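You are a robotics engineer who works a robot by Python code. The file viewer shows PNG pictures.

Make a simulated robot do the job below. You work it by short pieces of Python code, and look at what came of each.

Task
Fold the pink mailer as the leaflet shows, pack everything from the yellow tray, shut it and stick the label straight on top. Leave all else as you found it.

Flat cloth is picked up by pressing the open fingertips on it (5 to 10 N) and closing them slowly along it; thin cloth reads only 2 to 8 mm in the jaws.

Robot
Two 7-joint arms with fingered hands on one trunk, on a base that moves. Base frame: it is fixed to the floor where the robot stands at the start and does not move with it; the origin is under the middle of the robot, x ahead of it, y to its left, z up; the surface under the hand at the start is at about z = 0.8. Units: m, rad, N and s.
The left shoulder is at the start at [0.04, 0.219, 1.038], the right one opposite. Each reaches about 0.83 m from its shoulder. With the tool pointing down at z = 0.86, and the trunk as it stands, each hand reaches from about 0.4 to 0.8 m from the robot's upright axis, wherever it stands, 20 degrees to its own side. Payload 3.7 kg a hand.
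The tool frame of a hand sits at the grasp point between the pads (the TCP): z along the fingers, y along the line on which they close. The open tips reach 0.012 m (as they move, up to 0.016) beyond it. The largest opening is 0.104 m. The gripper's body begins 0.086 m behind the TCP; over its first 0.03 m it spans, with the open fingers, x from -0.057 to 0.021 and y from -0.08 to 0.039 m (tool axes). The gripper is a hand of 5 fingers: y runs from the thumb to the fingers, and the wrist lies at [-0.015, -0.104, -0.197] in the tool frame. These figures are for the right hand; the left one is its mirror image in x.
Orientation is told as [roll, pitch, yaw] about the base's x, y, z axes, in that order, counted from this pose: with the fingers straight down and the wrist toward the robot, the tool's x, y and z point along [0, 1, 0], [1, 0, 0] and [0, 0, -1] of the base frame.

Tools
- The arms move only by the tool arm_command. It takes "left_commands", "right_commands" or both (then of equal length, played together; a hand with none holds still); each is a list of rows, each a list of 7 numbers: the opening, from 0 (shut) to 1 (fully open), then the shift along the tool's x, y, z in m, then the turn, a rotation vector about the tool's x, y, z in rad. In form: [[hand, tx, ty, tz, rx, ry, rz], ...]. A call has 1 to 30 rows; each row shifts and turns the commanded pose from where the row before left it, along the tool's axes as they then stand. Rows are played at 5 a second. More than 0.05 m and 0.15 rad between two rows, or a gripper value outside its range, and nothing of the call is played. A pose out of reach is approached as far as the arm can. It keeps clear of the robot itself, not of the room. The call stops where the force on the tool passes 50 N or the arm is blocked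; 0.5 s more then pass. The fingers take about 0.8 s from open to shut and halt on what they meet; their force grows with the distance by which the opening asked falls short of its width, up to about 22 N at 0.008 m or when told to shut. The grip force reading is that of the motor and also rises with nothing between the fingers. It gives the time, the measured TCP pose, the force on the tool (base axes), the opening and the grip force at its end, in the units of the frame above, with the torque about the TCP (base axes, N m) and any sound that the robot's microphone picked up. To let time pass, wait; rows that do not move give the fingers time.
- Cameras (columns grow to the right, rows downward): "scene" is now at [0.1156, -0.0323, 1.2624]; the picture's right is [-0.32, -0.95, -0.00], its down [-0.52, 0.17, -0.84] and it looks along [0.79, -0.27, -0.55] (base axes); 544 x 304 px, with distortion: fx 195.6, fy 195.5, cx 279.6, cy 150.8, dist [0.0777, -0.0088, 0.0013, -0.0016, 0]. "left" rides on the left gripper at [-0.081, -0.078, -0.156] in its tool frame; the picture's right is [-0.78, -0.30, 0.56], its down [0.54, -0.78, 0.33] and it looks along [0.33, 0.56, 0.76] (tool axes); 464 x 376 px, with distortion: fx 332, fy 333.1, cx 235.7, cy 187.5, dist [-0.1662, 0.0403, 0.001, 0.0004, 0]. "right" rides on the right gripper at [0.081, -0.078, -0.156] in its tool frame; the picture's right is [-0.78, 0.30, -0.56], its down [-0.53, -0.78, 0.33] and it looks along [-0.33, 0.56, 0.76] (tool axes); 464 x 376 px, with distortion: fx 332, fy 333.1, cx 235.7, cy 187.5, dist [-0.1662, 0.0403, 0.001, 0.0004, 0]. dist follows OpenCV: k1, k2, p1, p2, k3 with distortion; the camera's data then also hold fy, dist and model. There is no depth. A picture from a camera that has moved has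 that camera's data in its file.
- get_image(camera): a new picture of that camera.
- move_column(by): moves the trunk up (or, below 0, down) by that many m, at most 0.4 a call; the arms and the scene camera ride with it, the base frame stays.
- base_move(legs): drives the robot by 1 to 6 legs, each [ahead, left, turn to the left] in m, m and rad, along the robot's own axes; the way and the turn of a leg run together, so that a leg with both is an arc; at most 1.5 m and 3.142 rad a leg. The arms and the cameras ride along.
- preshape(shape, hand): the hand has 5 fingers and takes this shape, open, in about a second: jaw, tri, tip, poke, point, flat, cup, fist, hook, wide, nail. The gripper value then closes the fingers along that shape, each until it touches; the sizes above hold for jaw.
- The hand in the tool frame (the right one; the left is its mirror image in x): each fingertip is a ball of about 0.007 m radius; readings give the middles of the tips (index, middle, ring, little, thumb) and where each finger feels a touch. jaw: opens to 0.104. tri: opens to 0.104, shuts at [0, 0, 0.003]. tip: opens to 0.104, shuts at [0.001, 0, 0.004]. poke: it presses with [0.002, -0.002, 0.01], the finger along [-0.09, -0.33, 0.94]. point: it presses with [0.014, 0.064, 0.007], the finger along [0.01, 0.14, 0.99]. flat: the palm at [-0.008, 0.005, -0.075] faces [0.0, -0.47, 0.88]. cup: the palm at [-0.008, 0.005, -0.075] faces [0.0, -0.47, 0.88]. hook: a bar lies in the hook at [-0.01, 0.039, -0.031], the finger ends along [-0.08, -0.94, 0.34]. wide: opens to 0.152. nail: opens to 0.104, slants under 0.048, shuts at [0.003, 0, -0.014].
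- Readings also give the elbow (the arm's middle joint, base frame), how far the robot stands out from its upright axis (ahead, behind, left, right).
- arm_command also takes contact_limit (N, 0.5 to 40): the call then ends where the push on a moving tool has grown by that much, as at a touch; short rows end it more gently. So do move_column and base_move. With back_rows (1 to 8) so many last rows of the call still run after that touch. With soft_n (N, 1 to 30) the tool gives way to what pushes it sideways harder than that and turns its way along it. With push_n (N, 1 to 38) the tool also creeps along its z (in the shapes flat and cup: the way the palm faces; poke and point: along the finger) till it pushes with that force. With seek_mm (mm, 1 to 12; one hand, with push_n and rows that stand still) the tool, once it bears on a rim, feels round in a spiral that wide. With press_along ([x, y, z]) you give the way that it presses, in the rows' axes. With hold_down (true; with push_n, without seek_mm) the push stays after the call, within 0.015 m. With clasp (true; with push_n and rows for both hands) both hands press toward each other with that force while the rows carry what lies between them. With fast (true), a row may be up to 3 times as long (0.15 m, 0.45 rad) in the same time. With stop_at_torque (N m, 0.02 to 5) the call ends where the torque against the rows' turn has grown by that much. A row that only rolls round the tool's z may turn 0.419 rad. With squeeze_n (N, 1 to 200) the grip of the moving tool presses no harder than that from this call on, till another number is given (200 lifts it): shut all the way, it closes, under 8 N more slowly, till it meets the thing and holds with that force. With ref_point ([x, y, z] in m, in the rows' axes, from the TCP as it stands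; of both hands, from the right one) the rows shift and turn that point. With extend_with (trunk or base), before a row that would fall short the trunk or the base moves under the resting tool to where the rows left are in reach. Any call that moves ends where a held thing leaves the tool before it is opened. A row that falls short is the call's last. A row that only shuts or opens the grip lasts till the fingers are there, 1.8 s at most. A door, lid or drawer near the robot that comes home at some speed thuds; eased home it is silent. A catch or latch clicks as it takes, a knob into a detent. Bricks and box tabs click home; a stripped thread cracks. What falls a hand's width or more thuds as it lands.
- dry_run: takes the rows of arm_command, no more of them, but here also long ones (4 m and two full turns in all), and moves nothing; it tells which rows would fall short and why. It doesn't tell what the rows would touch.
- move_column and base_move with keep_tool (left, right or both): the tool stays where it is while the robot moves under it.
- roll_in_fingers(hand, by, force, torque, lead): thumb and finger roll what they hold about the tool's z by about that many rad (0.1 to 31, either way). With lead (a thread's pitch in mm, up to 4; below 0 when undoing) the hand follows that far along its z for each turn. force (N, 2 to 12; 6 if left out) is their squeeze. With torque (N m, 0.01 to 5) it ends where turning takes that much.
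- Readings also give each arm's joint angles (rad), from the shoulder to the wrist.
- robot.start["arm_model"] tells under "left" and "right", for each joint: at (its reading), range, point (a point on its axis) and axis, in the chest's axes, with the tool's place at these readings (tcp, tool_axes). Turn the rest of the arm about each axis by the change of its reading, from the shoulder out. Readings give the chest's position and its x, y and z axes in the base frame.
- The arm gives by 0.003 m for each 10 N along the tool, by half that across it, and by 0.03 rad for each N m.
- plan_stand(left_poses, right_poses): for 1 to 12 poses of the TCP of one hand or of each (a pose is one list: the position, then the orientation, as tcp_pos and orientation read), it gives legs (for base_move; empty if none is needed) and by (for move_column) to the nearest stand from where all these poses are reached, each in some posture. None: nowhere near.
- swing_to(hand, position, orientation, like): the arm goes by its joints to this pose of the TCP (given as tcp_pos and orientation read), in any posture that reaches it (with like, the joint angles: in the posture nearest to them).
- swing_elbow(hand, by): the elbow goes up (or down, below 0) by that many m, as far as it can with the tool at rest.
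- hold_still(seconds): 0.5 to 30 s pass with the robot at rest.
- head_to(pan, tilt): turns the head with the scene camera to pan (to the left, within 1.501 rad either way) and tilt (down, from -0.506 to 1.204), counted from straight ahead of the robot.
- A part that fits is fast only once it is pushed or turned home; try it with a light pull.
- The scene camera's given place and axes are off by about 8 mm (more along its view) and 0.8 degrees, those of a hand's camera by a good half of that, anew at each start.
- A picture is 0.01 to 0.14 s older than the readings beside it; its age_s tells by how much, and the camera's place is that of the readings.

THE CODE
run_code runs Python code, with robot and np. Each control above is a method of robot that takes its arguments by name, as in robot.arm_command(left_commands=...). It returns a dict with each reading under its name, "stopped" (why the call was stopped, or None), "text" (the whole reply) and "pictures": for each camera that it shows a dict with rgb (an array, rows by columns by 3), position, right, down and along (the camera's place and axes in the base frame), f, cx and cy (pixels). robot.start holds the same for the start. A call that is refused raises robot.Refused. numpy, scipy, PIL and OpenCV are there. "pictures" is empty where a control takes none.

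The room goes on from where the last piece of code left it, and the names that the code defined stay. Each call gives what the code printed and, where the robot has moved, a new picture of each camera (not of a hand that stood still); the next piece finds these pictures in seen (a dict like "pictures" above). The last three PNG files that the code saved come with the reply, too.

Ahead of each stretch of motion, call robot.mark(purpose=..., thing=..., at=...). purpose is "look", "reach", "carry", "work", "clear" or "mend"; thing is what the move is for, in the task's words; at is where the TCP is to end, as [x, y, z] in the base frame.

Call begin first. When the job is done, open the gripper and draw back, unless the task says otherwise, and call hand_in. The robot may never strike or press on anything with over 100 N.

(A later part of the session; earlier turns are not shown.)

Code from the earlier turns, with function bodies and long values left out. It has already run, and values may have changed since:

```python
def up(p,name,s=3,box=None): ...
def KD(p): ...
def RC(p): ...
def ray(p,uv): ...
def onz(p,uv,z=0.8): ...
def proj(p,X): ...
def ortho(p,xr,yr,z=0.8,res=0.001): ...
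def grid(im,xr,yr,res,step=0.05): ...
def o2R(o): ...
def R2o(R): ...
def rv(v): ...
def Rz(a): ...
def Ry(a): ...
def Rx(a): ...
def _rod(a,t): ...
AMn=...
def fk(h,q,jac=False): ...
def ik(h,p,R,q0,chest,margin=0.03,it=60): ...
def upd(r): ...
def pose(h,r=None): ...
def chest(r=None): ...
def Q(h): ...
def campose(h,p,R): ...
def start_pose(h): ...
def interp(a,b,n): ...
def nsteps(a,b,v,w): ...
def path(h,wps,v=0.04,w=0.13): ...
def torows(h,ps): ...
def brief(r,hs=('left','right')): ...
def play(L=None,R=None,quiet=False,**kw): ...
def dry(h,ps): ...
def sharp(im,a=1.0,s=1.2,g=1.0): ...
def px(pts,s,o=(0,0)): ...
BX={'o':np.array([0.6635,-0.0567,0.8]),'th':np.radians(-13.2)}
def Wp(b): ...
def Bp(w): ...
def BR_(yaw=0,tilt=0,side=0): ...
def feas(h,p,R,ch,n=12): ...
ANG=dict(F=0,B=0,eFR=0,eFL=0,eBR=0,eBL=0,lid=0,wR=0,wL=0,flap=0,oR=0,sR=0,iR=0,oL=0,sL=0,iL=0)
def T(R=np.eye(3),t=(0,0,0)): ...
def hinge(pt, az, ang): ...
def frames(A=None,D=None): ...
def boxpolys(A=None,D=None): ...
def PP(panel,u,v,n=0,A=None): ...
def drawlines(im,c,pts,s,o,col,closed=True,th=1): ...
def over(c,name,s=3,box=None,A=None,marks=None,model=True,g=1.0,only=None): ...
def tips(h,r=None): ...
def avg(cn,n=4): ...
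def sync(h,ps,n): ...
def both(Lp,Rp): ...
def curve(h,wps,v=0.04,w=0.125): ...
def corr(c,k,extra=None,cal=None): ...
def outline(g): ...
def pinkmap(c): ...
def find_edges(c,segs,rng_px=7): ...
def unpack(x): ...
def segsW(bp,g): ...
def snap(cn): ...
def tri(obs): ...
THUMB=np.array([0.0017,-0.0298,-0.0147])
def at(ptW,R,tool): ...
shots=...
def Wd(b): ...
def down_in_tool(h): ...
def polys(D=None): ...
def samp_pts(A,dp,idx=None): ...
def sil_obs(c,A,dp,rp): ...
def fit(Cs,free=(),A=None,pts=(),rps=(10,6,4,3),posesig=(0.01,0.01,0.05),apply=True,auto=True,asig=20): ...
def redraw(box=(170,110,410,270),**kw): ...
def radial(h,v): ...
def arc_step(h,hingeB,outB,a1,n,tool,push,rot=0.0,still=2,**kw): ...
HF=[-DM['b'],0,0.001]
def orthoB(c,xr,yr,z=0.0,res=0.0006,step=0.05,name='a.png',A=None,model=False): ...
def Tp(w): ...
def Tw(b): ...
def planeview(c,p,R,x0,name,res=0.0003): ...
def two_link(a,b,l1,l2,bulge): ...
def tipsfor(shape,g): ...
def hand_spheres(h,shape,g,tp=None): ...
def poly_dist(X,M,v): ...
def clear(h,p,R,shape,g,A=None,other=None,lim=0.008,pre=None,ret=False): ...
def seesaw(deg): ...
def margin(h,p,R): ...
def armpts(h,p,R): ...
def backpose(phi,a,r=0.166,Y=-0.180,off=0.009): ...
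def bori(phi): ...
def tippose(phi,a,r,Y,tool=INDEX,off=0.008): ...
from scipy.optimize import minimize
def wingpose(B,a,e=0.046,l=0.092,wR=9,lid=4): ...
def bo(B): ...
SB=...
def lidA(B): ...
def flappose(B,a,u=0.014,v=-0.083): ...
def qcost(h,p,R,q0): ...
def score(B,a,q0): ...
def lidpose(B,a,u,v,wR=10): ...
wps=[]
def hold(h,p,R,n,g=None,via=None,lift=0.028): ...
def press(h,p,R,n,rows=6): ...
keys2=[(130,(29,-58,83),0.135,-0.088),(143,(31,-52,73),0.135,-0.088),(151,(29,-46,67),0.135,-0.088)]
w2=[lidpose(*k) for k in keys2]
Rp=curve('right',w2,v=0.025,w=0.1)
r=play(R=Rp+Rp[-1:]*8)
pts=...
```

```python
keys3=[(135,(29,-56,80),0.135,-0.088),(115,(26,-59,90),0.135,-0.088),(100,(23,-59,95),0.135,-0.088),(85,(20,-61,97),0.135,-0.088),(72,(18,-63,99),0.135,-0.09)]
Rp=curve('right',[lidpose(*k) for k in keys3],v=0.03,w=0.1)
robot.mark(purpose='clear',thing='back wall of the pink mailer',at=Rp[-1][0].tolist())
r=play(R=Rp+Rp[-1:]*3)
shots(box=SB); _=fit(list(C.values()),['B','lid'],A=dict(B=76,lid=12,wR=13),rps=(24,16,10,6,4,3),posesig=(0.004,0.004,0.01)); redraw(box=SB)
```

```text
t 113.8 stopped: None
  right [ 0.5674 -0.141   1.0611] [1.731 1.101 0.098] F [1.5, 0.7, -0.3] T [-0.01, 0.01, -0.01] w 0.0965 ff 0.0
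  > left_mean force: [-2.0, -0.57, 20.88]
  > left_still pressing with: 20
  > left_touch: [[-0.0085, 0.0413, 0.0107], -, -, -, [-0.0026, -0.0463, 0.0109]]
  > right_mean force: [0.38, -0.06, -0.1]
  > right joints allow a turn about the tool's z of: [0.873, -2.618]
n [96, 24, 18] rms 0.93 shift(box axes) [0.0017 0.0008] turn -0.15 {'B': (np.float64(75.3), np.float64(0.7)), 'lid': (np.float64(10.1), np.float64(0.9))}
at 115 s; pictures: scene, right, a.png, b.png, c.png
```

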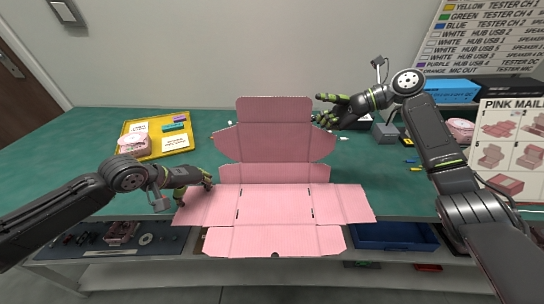

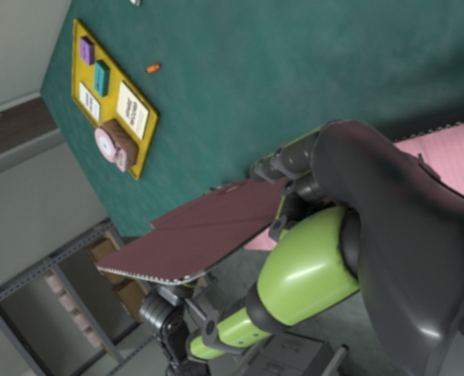

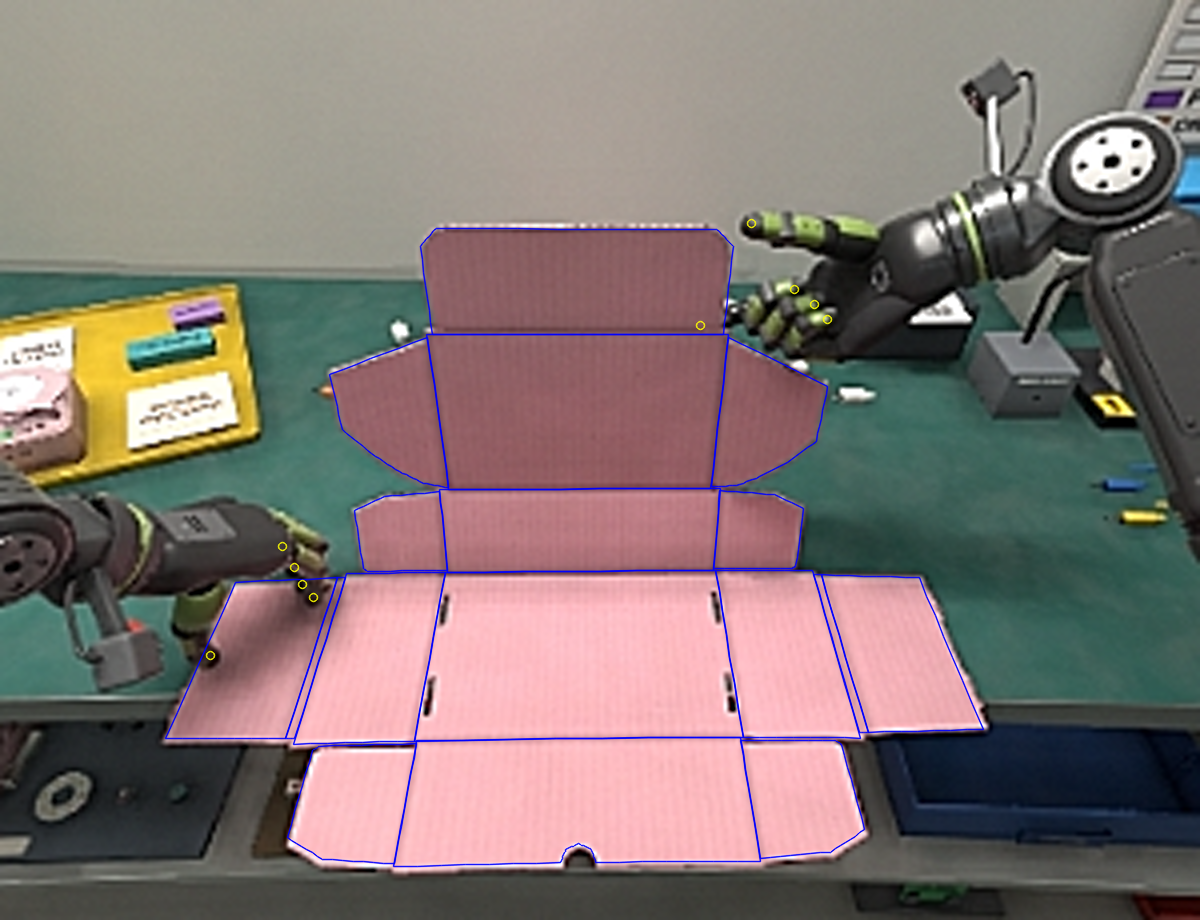

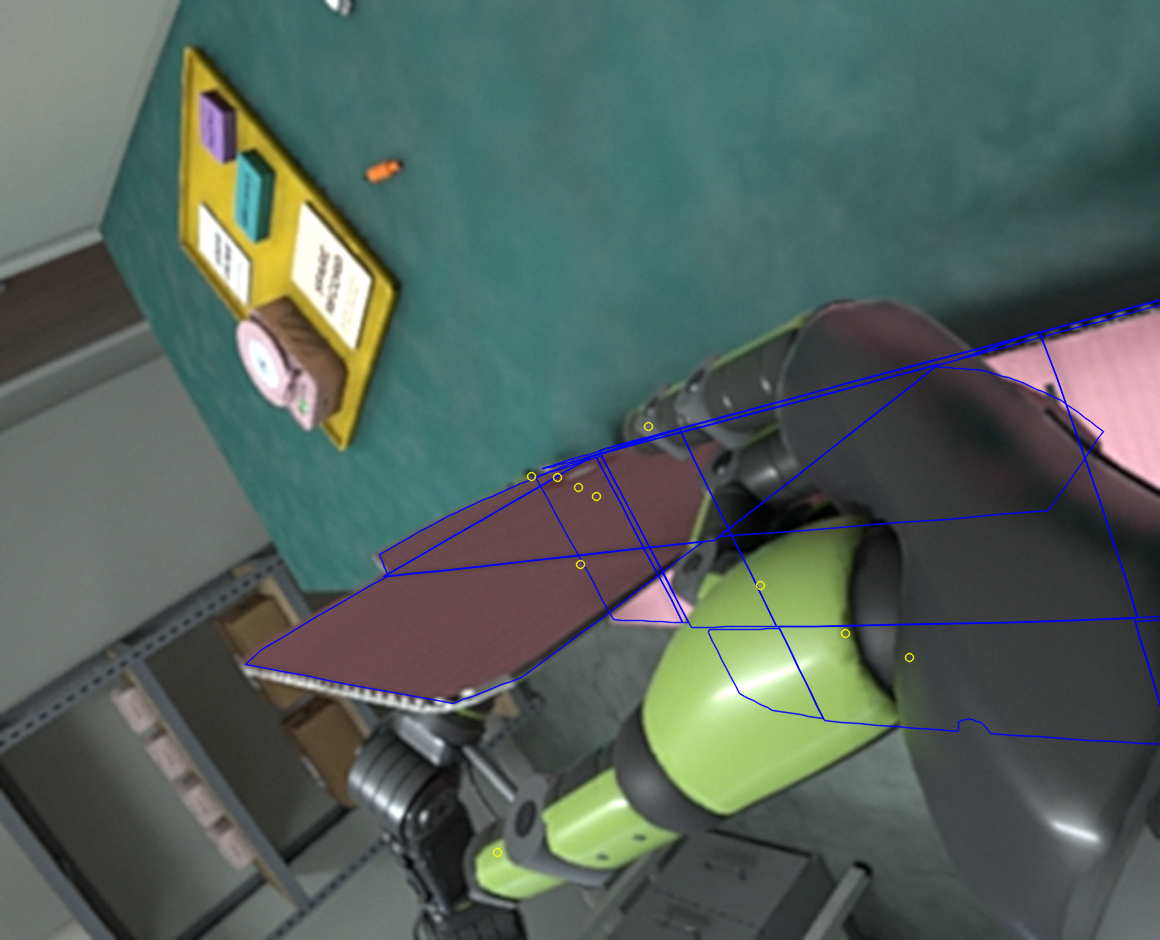

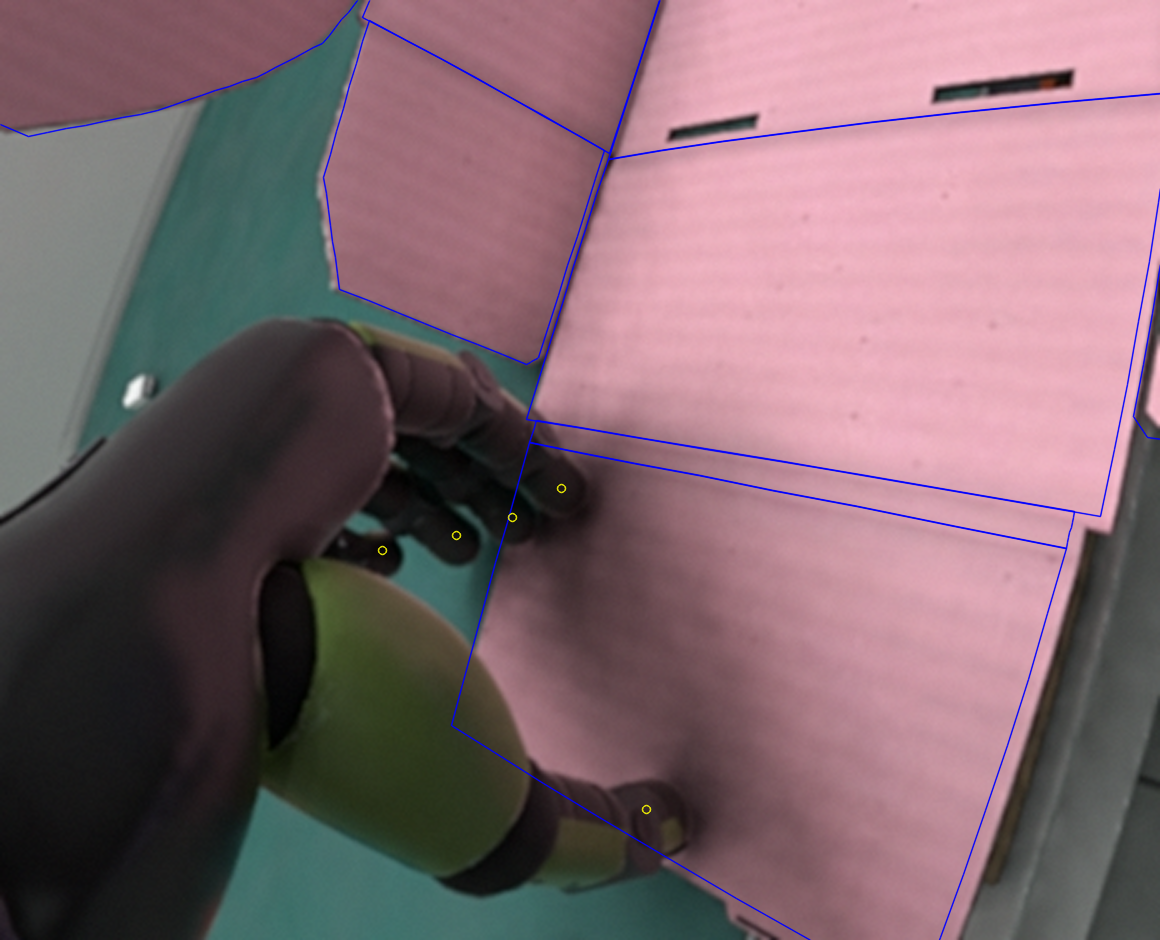

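```python
def shoulder(h):
    cp,cR=chest(); return cp+cR@AMn[h]['pt'][1]
def pen(h,p,R,shape,g,A,other,allow,want=0.010):
    c=clear(h,p,R,shape,g,A=A,other=other,lim=0.02,ret=True); s=0
    for (n,k),d in c.items():
        lim=None
        for an,ak,al in allow:
            if n.startswith(an) and k.startswith(ak): lim=al; break
        if lim is None: lim=0.02 if 'other' in k else want
        s+=max(0,lim-d)**2
    return s*1e6
def plan(h,shape,stages,a0,other=None,allow=(),smooth=0.01,want=0.010,pref=None,verbose=True,q0=None,fev=100):
    """stages: (A, world point, tool point, g)"""
    prev=np.array(a0,float); out=[]; q0=Q(h) if q0 is None else q0
    for i,(A,X,tool,g) in enumerate(stages):
        def f(a):
            R=BR_(*a); p=at(X,R,tool); q,e,_=ik(h,p,R,q0,chest(),margin=0.2,it=15)
            return pen(h,p,R,shape,g,A,other,allow,want)+e*2000+smooth*np.sum((a-prev)**2)+(0 if pref is None else 0.004*np.sum((a-np.array(pref[i]))**2))
        o=minimize(f,prev,method='Nelder-Mead',options=dict(maxfev=fev,initial_simplex=prev+np.r_[np.zeros((1,3)),np.eye(3)*12])); prev=o.x
        R=BR_(*prev); p=at(X,R,tool); q0,e,_=ik(h,p,R,q0,chest(),margin=0.1); out.append((p,R,g))
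        if verbose: print(i,prev.round(),'ik %.3f'%e,clear(h,p,R,shape,g,A=A,other=other,lim=want))
    return out
def check(h,shape,ps,As,other=None,lim=0.005,step=1):
    for i in range(0,len(ps),step):
        A=As[i] if isinstance(As,list) else As
        s=clear(h,ps[i][0],ps[i][1],shape,ps[i][2],A=A,other=other,lim=lim)
        if s: print('  row',i,s)
RLb=BR_(-88,0,8); pLb=Wp([0.028,0.047,0.013])
print(margin('left',pLb,RLb),[clear('left',pLb,RLb,'jaw',0.9,A=dict(F=f),lim=0.012) for f in(90,135)])
oth=(pLb,RLb,'jaw',0.9)
Fs=(0,15,35,55,75,95,115,130)
st=[(dict(F=f),PP('F',0.064,0.075,-0.0085,dict(F=f)),THUMB,0.43) for f in Fs]
wF=plan('right','nail',st,(30,28,0),oth,allow=[('thumb3','F-',-0.001),('thumb','F',0.003)],want=0.008,pref=[(30,28,0),(28,25,0),(25,20,0),(22,15,0),(20,10,0),(18,5,0),(15,3,0),(15,3,0)])
```

```text
0.87 ['index3/base+ -0, thumb3/base+ 1, middle3/base+ 1, index3/table 2, thumb3/table 3, middle3/table 3, little3/B+ 8, ring3/base+ 8, thumb3/oL+ 9, ring3/table 10', 'index3/base+ -0, thumb3/base+ 1, middle3/base+ 1, index3/table 2, thumb3/table 3, middle3/table 3, little3/B+ 8, ring3/base+ 8, thumb3/oL+ 9, ring3/table 10']
0 [28. 48. -0.] ik 0.000 thumb3/F- 0, thumb2/F- 5
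1 [31. 52.  4.] ik 0.000 thumb3/F- -0
2 [35. 53. 10.] ik 0.000 thumb3/F- -1
3 [38. 47. 15.] ik 0.000 thumb3/F- -1
4 [38. 38. 16.] ik 0.000 thumb3/F- -1
5 [34. 29. 13.] ik 0.000 thumb3/F- -1
6 [28. 23. 10.] ik 0.000 thumb3/F- -1
7 [24. 18.  7.] ik 0.000 thumb3/F- -1
at 115 s; pictures: none, as the robot has not moved
```

```python
p,R=pose('right'); R1=wF[0][1]
pre=wF[0][0]+Wd([-0.035,-0.012,-0.006])
Rp=curve('right',[(p+Wd([0.005,-0.06,0.01]),R),(Wp([0.0,-0.22,0.24]),BR_(25,-20,55),0.7),(pre+[0,0,0.06],R1,0.43),(pre,R1,0.43)],v=0.04)
Lp=curve('left',[(pose('left')[0]+[0,0,0.035],None),(pLb+[0,0,0.03],RLb,0.9)])
Lp,Rp=both(Lp,Rp); print(len(Rp))
for i in range(len(Rp)):
    s=clear('right',Rp[i][0],Rp[i][1],'nail',Rp[i][2],other=(Lp[i][0],Lp[i][1],'jaw',0.9),lim=0.01)+clear('left',Lp[i][0],Lp[i][1],'jaw',0.9,lim=0.006)
    if s: print(i,s)
r=robot.dry_run(left_commands=torows('left',Lp),right_commands=torows('right',Rp)); print(r['text'][:200])
_=dry('right',Rp+wF)
```

```text
24
11 little3/eBL+ 5
12 little3/eBL+ 5
13 little3/eBL+ 6
right hand would fall short: row 17, 18, 19, 20, 21, 22, 23, 24 (row 17: joint 4 at its end (1 is at the shoulder); short by 0.004 m and 0.017 rad; another posture of the arm reaches the last pose; wi
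right right hand would fall short: row 16, 17, 18, 19, 20, 21, 22, 23, 24, 25, 26 (row 16: joint 4 at its end (1 is at the shoulder); short by 0.004 m and 0.017 rad; another posture of the arm reaches the last pose; with extend_with the robot looks for a place from which the rows are in reach)
right fingertips at the last pose, as now bent (base frame): [[0.506, -0.062, 0.866], [0.439, -0.092, 0.894], [0.437, -0.109, 0.899], [0.437, -0.122, 0.903], [0.397, -0.085, 0.832]]
at 117 s; pictures: scene
```

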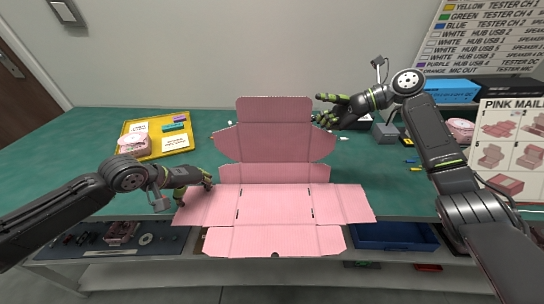

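```python
robot.mark(purpose='reach',thing='front wall of the pink mailer',at=wF[0][0].tolist())
r=upd(robot.move_column(by=0.08)); brief(r)
wF=plan('right','nail',st,(35,35,0),oth,allow=[('thumb3','F-',-0.001),('thumb','F',0.002)],want=0.008,pref=[(38,38,0),(36,38,0),(34,35,0),(32,30,3),(30,25,5),(28,20,5),(25,15,5),(22,12,5)],smooth=0.02)
p,R=pose('right'); R1=wF[0][1]
pre=wF[0][0]+Wd([-0.03,-0.015,-0.006])
Rp=curve('right',[(p+Wd([0.0,-0.06,0.0]),R),(Wp([0.0,-0.22,0.24]),BR_(30,-20,50),0.7),(pre+Wd([0.0,-0.01,0.06]),R1,0.43),(pre,R1,0.43)],v=0.04)
Lp=curve('left',[(pLb+[0,0,0.07],RLb,0.9),(pLb+[0,0,0.022],RLb,0.9)])
Lp,Rp=both(Lp,Rp); print(len(Rp))
for i in range(len(Rp)):
    s=clear('right',Rp[i][0],Rp[i][1],'nail',Rp[i][2],other=(Lp[i][0],Lp[i][1],'jaw',0.9),lim=0.01)+clear('left',Lp[i][0],Lp[i][1],'jaw',0.9,lim=0.006)
    if s: print(i,s)
r=robot.dry_run(left_commands=torows('left',Lp),right_commands=torows('right',Rp)); print(r['text'][:200])
_=dry('right',Rp+wF)
```

```text
t 117.9 stopped: the held thing left the tool; the commanded pose is now the measured one
  left [0.5508 0.2233 0.8294] [ 0.138  0.    -0.998] F [0.1, 0.1, -0.3] T [0.01, 0.0, 0.04] w 0.0689 ff 0.0
  right [ 0.5682 -0.1406  1.0868] [1.731 1.1   0.095] F [0.1, -0.2, 0.1] T [0.0, -0.04, -0.02] w 0.0964 ff 0.1
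  > stopped: the held thing left the tool; the commanded pose is now the measured one
0 [33. 42. -2.] ik 0.000 thumb3/F- 0, thumb2/F- 2
1 [34. 44. -0.] ik 0.000 thumb3/F- -0, thumb2/F- 7
2 [37. 48.  3.] ik 0.000 thumb3/F- -1
3 [38. 48.  6.] ik 0.000 thumb3/F- -1
4 [38. 46.  7.] ik 0.000 thumb3/F- -1
5 [36. 42.  6.] ik 0.000 thumb3/F- -1
6 [34. 38.  6.] ik 0.000 thumb3/F- -1
7 [32. 34.  6.] ik 0.000 thumb3/F- -1
24
1 ring3/eBL+ 4
2 little3/eBL+ 2, ring3/eBL+ 4
3 little3/eBL+ 1, ring3/eBL+ 6
4 little2/wL+ 1, little3/wL+ 2, little3/eBL+ 4
5 little2/wL+ 2, little3/wL+ 2
6 little2/lid+ 3, little2/wL+ 3, little3/wL+ 3, little3/lid+ 4
7 little3/lid+ 4, little2/lid+ 4
8 little3/lid+ 5, little2/lid+ 5
9 little3/lid+ 6
right hand would fall short: row 19, 20, 21, 22, 23, 24 (row 19: joint 4 at its end (1 is at the shoulder); short by 0.028 m and 0.122 rad; another posture of the arm reaches the last pose; with exten
right right hand would fall short: row 18, 19, 20, 21, 22, 23, 24, 25 (row 18: joint 4 at its end (1 is at the shoulder); short by 0.028 m and 0.122 rad; another posture of the arm reaches the last pose; with extend_with the robot looks for a place from which the rows are in reach)
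right fingertips at the last pose, as now bent (base frame): [[0.496, -0.053, 0.889], [0.429, -0.093, 0.897], [0.428, -0.111, 0.901], [0.429, -0.124, 0.904], [0.404, -0.086, 0.826]]
at 120 s; pictures: scene, right, left
```

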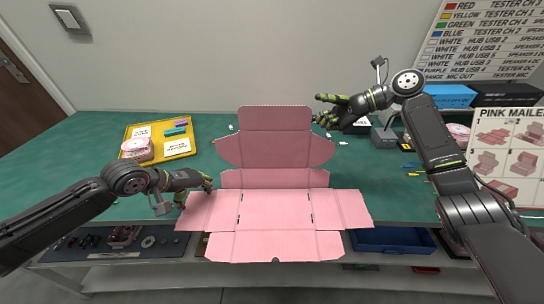

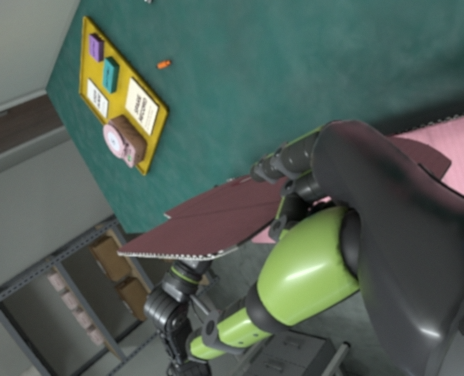

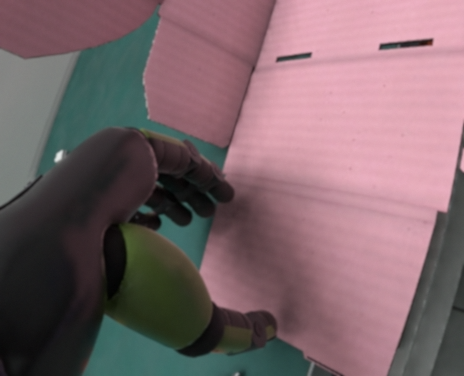

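```python
r=upd(robot.move_column(by=0.075)); brief(r); print(r['trunk travel left (down, up)'])
p,R=pose('right'); R1=wF[0][1]
pre=wF[0][0]+Wd([-0.03,-0.015,-0.006])
Rp=curve('right',[(p+Wd([-0.01,-0.06,0.0]),R),(Wp([-0.02,-0.21,0.20]),BR_(40,-15,40),0.7),(pre+Wd([0.0,-0.02,0.05]),BR_(38,30,3),0.43),(pre,R1,0.43)],v=0.04)
Lp=curve('left',[(pLb+Wd([-0.015,0.02,0.06]),RLb,0.9),(pLb+[0,0,0.022],RLb,0.9)])
Lp,Rp=both(Lp,Rp); print(len(Rp))
for i in range(len(Rp)):
    s=clear('right',Rp[i][0],Rp[i][1],'nail',Rp[i][2],other=(Lp[i][0],Lp[i][1],'jaw',0.9),lim=0.01)+clear('left',Lp[i][0],Lp[i][1],'jaw',0.9,lim=0.006)
    if s: print(i,s)
r=robot.dry_run(left_commands=torows('left',Lp),right_commands=torows('right',Rp)); print(r['text'][:200])
_=dry('right',Rp+wF)
```

```text
t 123.6 stopped: None
  left [0.5509 0.2227 0.9025] [ 0.136  0.002 -0.998] F [0.1, -0.2, 0.4] T [-0.01, 0.0, -0.01] w 0.0689 ff 0.1
  right [ 0.5678 -0.1395  1.1589] [1.731 1.103 0.097] F [0.2, -0.3, -0.6] T [-0.02, 0.02, 0.0] w 0.0964 ff 0.0
[-0.444, 0.027]
24
every row is in reach
left fingertips at the last pose, as now bent (base frame): [[0.502, -0.016, 0.833], [0.519, -0.018, 0.835], [0.533, -0.023, 0.841], [0.547, -0.026, 0.855], [0.523, 0.065, 0.835]
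right every row is in reach
right fingertips at the last pose, as now bent (base frame): [[0.497, -0.054, 0.892], [0.43, -0.093, 0.9], [0.429, -0.112, 0.904], [0.43, -0.125, 0.907], [0.406, -0.087, 0.829]]
at 124 s; pictures: scene, right, left
```

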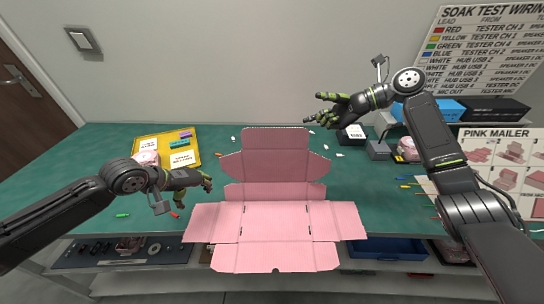

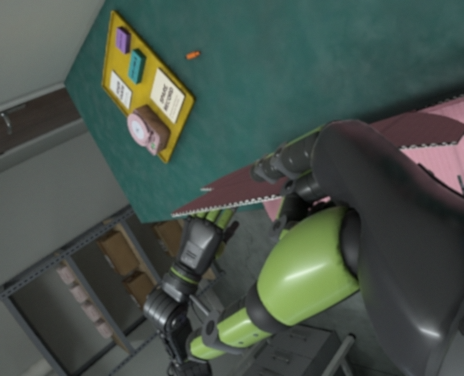

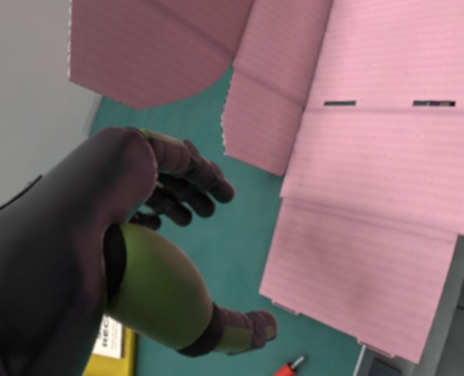

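```python
SB=(160,100,400,290)
shots(box=SB); _=fit(list(C.values()),['B','lid'],rps=(10,6,4,3),posesig=(0.004,0.004,0.01))
robot.mark(purpose='reach',thing='front wall of the pink mailer',at=pre.tolist())
r=play(Lp,Rp)
r=press('left',pLb,RLb,20)
shots(box=SB); _=fit(list(C.values()),['B','lid'],rps=(10,6,4,3),posesig=(0.004,0.004,0.01)); redraw(box=SB); print(Bp(tips('right')))
```

```text
n [108, 13, 37] rms 0.80 shift(box axes) [-0.0008  0.0007] turn -0.04 {'B': (np.float64(73.9), np.float64(0.8)), 'lid': (np.float64(11.1), np.float64(1.1))}
  off right [ 0.0003 -0.0014  0.003 ] 0.002
t 133.0 stopped: None
  left [0.5152 0.0239 0.8368] [ 0.141 -0.002 -1.753] F [0.2, -0.9, 0.0] T [-0.04, 0.01, -0.02] w 0.0934 ff 0.0
  right [ 0.3228 -0.0598  0.8005] [-0.027 -0.734  0.355] F [-0.6, -0.7, 0.0] T [-0.01, 0.0, -0.01] w 0.0446 ff 0.1
  > left joints allow a turn about the tool's z of: [2.443, -2.618]
  > right joints allow a turn about the tool's z of: [0.524, -4.712]
  off left [ 0.0005 -0.0007 -0.0046] 0.03
t 135.8 stopped: None
  left [0.5148 0.0216 0.8123] [ 0.143 -0.022 -1.761] F [-1.6, 6.2, 21.0] T [-0.47, 0.2, -0.05] w 0.0938 ff 0.0
  > left_mean force: [-1.65, 4.32, 14.49]
  > left_still pressing with: 20
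  > left_touch: [[-0.009, 0.0595, 0.0087], [0.0069, 0.0552, 0.0116], -, -, [0.0001, -0.0557, 0.0084]]
  > right_mean force: [0.1, -0.21, 0.04]
  > left joints allow a turn about the tool's z of: [2.443, -2.269]
n [86, 54, 15] rms 0.88 shift(box axes) [ 0.0005 -0.0015] turn 0.13 {'B': (np.float64(76.5), np.float64(0.9)), 'lid': (np.float64(8.4), np.float64(1.1))}
[[-0.1348 -0.0658  0.0297]
 [-0.1693 -0.0989  0.0307]
 [-0.1673 -0.1172  0.0358]
 [-0.1655 -0.1297  0.0408]
 [-0.1721 -0.0902 -0.0088]]
at 136 s; pictures: scene, right, left, a.png, b.png, c.png
```

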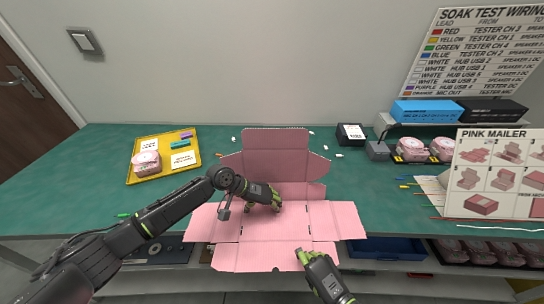

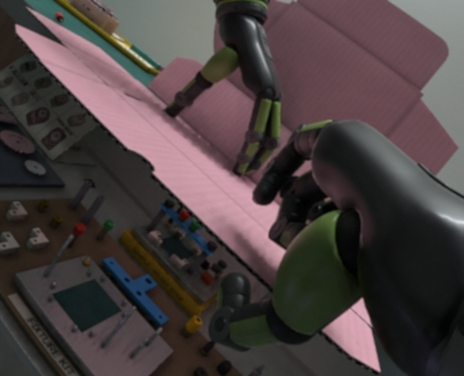

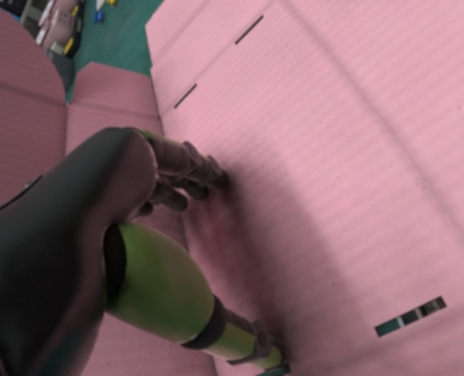

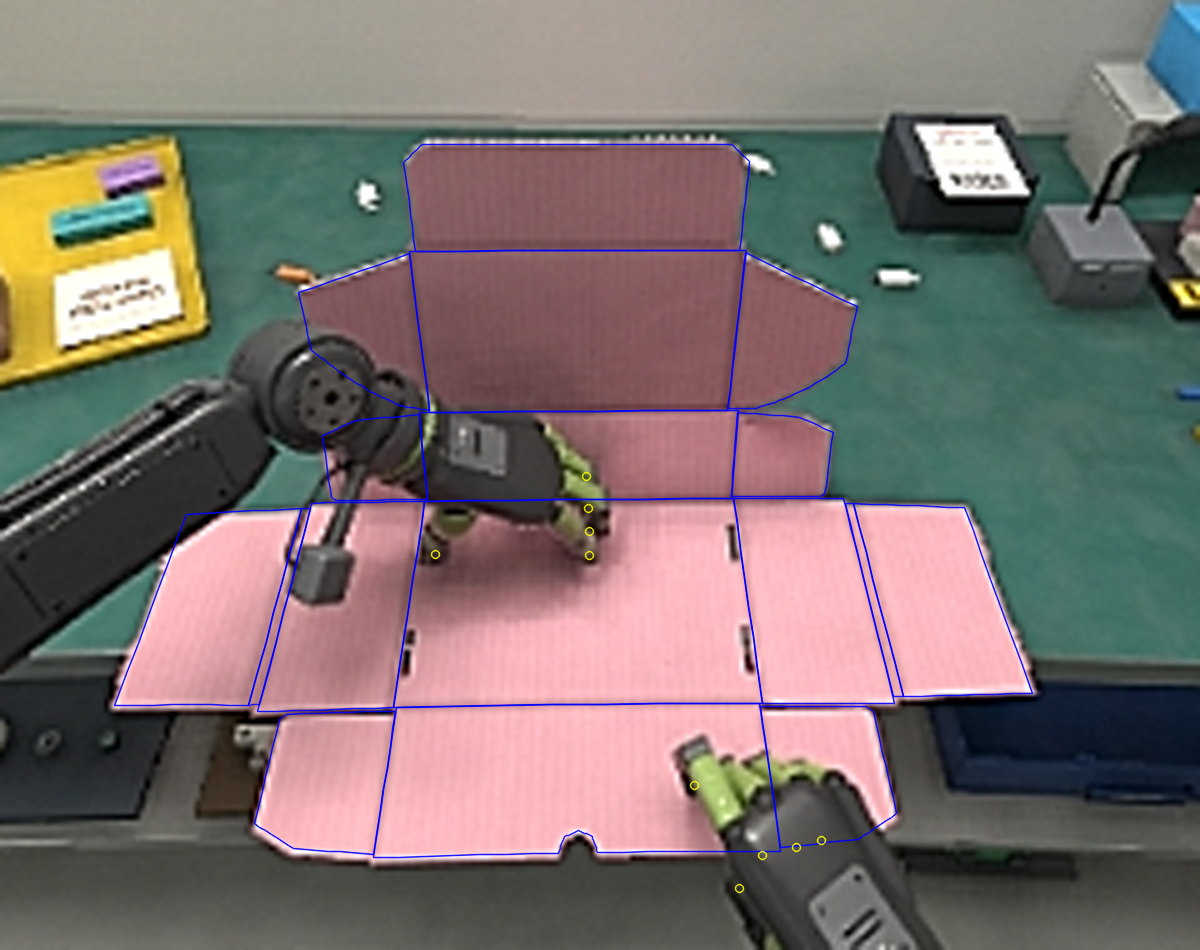

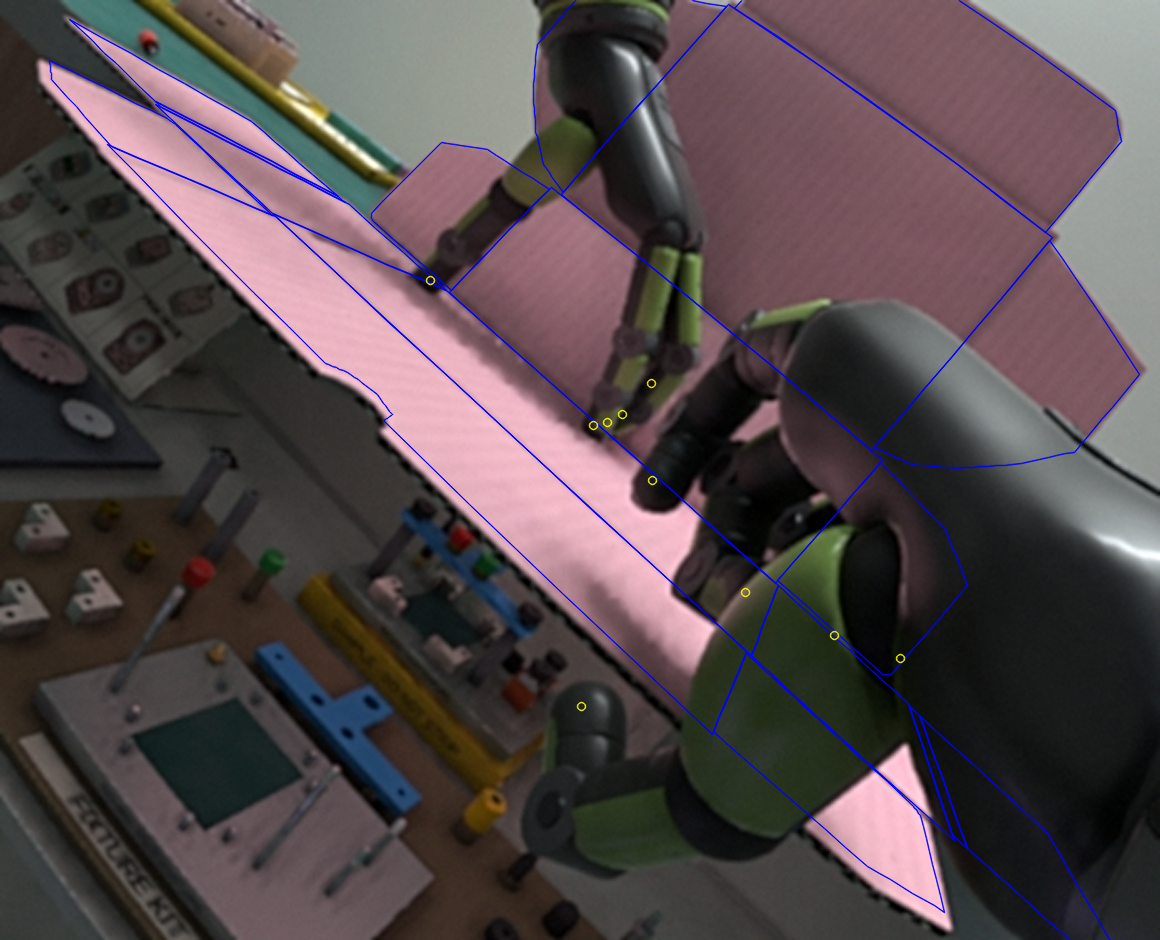

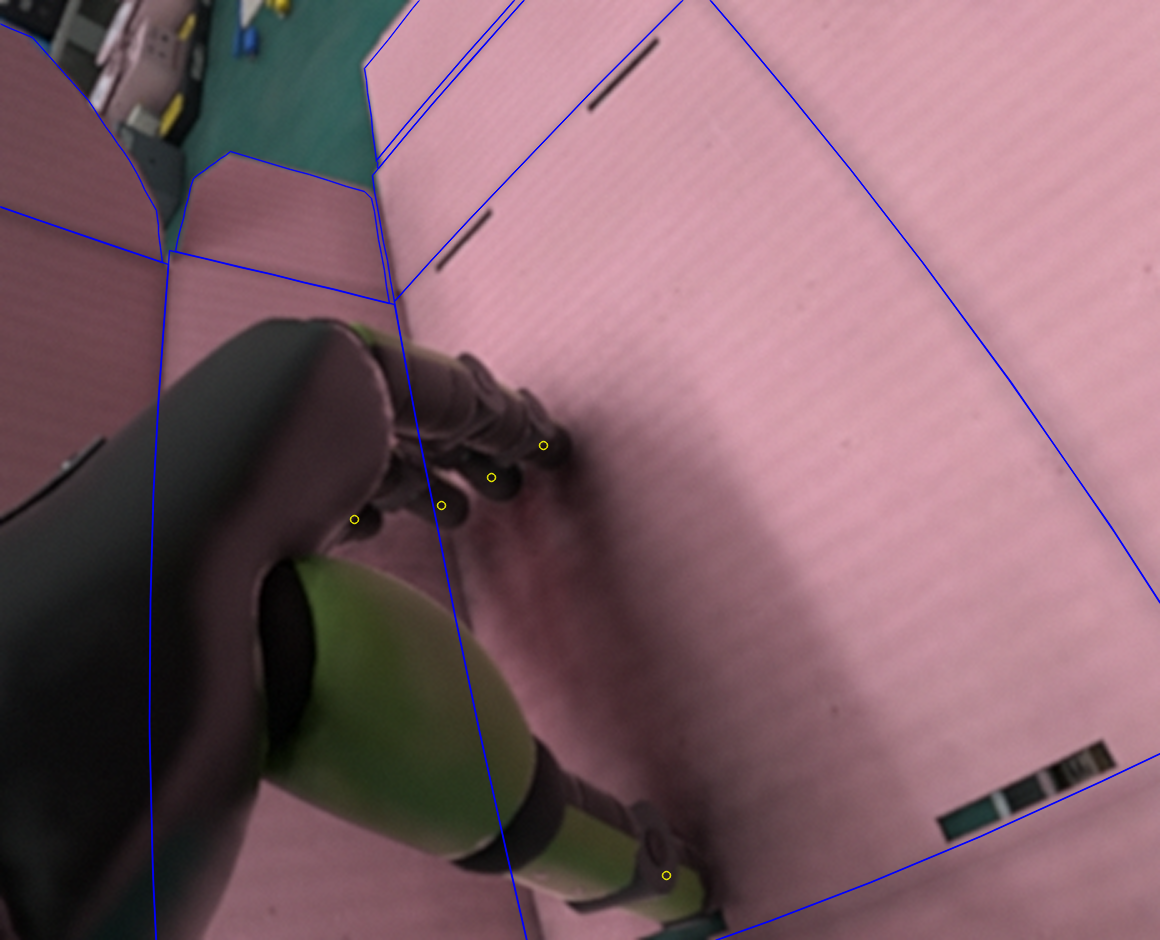

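```python
oth=(*pose('left'),'jaw',0.9)
wF=[(at(PP('F',0.063,0.075,-0.0085,dict(F=f)),w[1],THUMB),w[1],0.43) for f,w in zip(Fs,wF)]
p,R=pose('right')
Rp=curve('right',[(p+Wd([0.004,0.002,-0.008]),R),(wF[0][0]+[0,0,-0.008],wF[0][1])]+wF,v=0.012,w=0.08); print(len(Rp))
robot.mark(purpose='work',thing='front wall of the pink mailer',at=wF[-1][0].tolist())
r=play(R=Rp+Rp[-1:]*3)
shots(box=SB,A=dict(F=130))
```

```text
17
t 140.2 stopped: None
  right [ 0.4517 -0.0703  0.8595] [ 0.108 -0.579  0.34 ] F [-2.2, 1.7, 1.8] T [-0.02, 0.02, -0.02] w 0.0446 ff 0.1
  > left_mean force: [-1.04, 2.44, 20.14]
  > left_still pressing with: 20
  > left_touch: [[-0.0087, 0.0598, 0.0082], [0.0063, 0.0537, 0.0129], -, -, [-0.0023, -0.0608, 0.0097]]
  > right_mean force: [-2.42, 1.42, 1.87]
  > right_touch: [-, -, -, -, [-0.0029, -0.0239, -0.007]]
  > right joints allow a turn about the tool's z of: [0.524, -0.524]
at 140 s; pictures: scene, right, a.png, b.png, c.png
```

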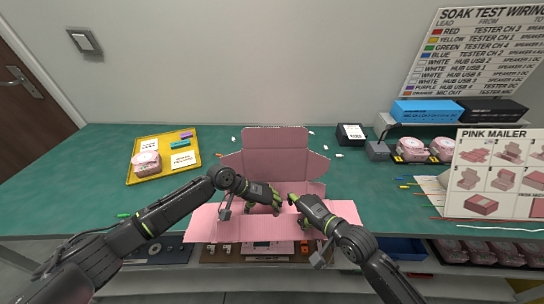

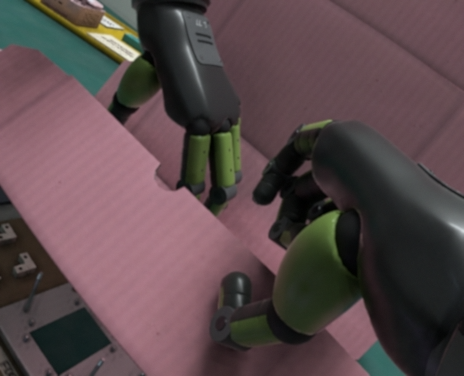

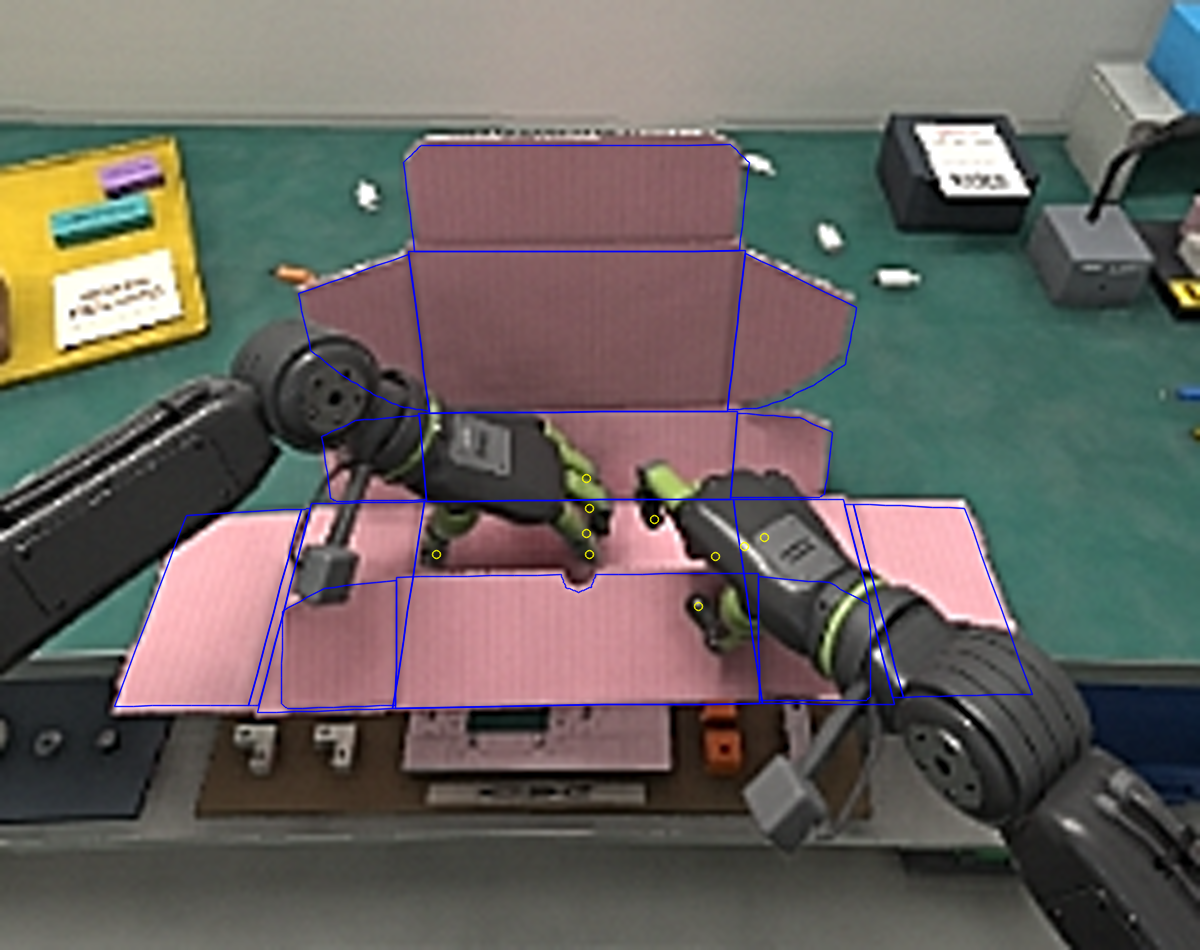

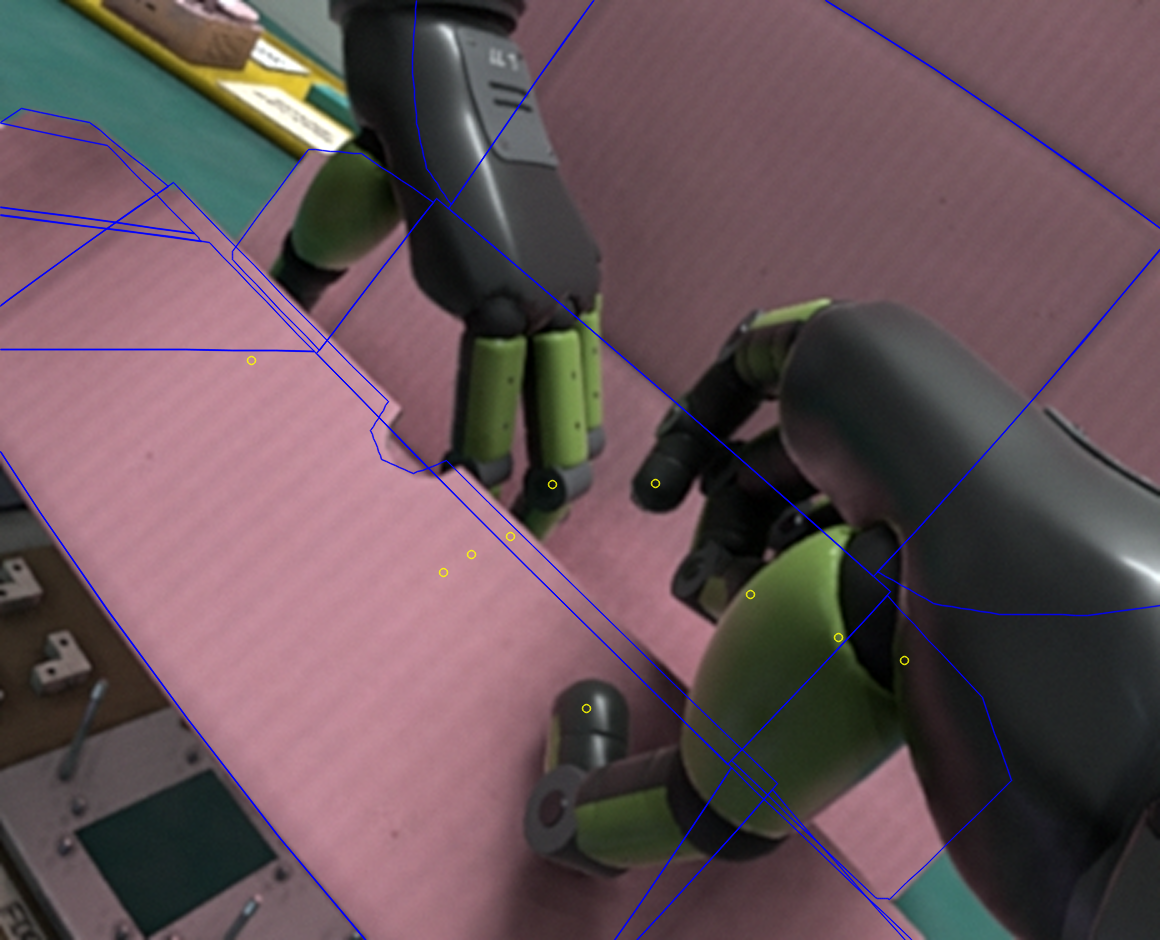

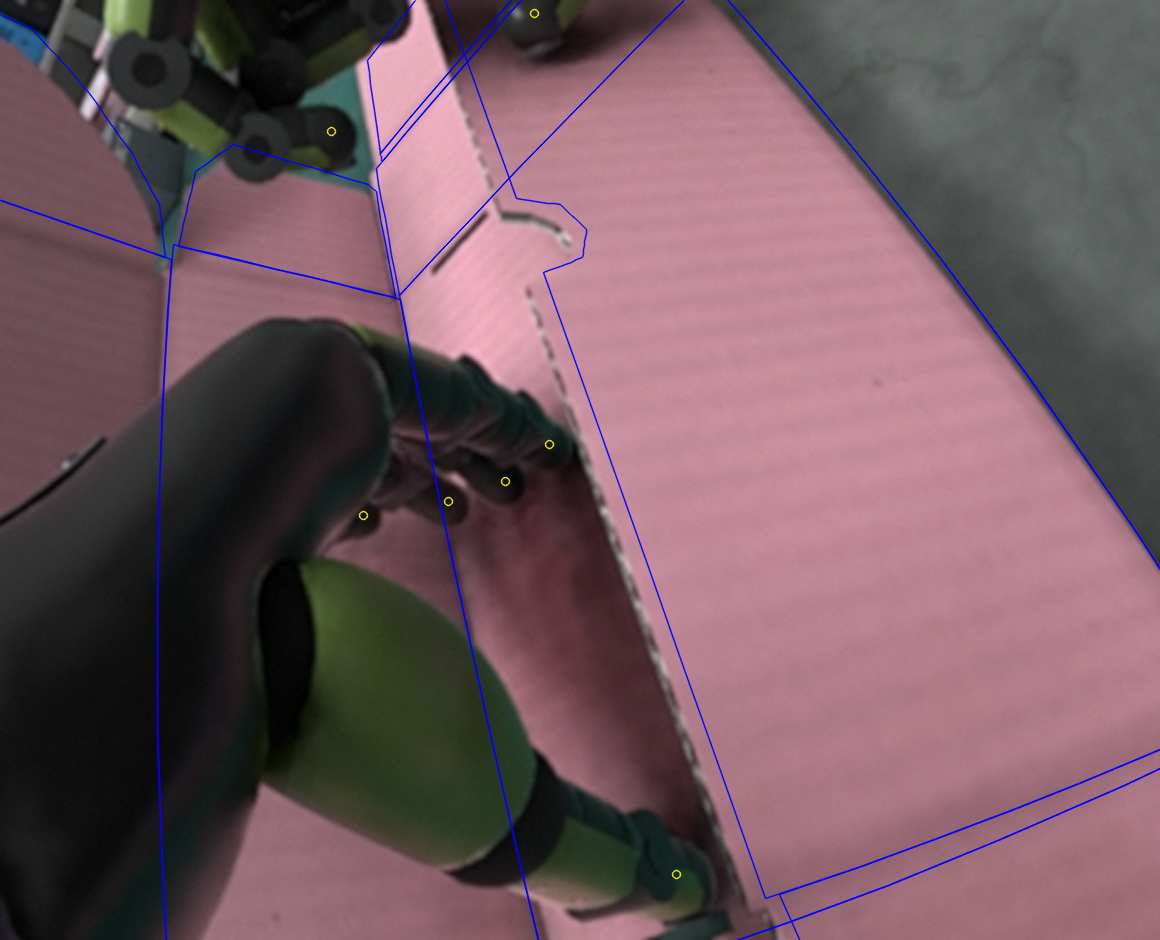

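```python
R=wF[-1][1]
ps=[(at(PP('F',0.063,0.075,-0.0085,dict(F=f)),R,THUMB),R,0.43) for f in np.arange(132,156,2.0)]
r=play(R=ps,contact_limit=3)
c=Bp(tips('right')[4])-np.array(HF); print(np.degrees(np.arctan2(c[2],-c[0]))+np.degrees(0.0085/0.063))
r=upd(robot.hold_still(seconds=1.0)); brief(r,['right'])
shots(box=SB,A=dict(F=140),cams=('left',))
```

```text
off right [-0.0126  0.0021  0.0142] 0.002
t 141.8 stopped: stopped in row 6 (right hand): the force on the tool changed by as much as was asked; the commanded pose now lies on the row's line, as far along as the tool got
  right [ 0.4565 -0.0726  0.8566] [ 0.105 -0.588  0.346] F [-4.3, 0.8, 0.9] T [0.03, 0.04, -0.03] w 0.0449 ff 0.0
  > left_still pressing with: 20
  > left_touch: [[-0.0077, 0.0593, 0.009], [0.0072, 0.0538, 0.0125], -, -, [-0.0021, -0.0611, 0.0083]]
  > right_touch: [-, -, -, -, [-0.0019, -0.0252, -0.0061]]
  > right joints allow a turn about the tool's z of: [0.524, -0.524]
  > stopped in row 6 (right hand): the force on the tool changed by as much as was asked; the commanded pose now lies on the row's line, as far along as the tool got
136.75999478203283
t 142.8 stopped: None
  right [ 0.4564 -0.0725  0.8565] [ 0.105 -0.588  0.346] F [-3.9, 1.2, 0.9] T [-0.02, 0.08, -0.04] w 0.0449 ff 0.0
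  > left_mean force: [-0.78, 2.54, 19.52]
  > left_still pressing with: 20
  > left_touch: [[-0.0087, 0.0587, 0.0086], [0.0068, 0.0543, 0.0128], -, -, [-0.0021, -0.0607, 0.009]]
  > right_mean force: [-3.71, 1.15, 1.7]
  > right_touch: [-, -, -, -, [-0.002, -0.0248, -0.0072]]
at 143 s; pictures: scene, right, a.png
```

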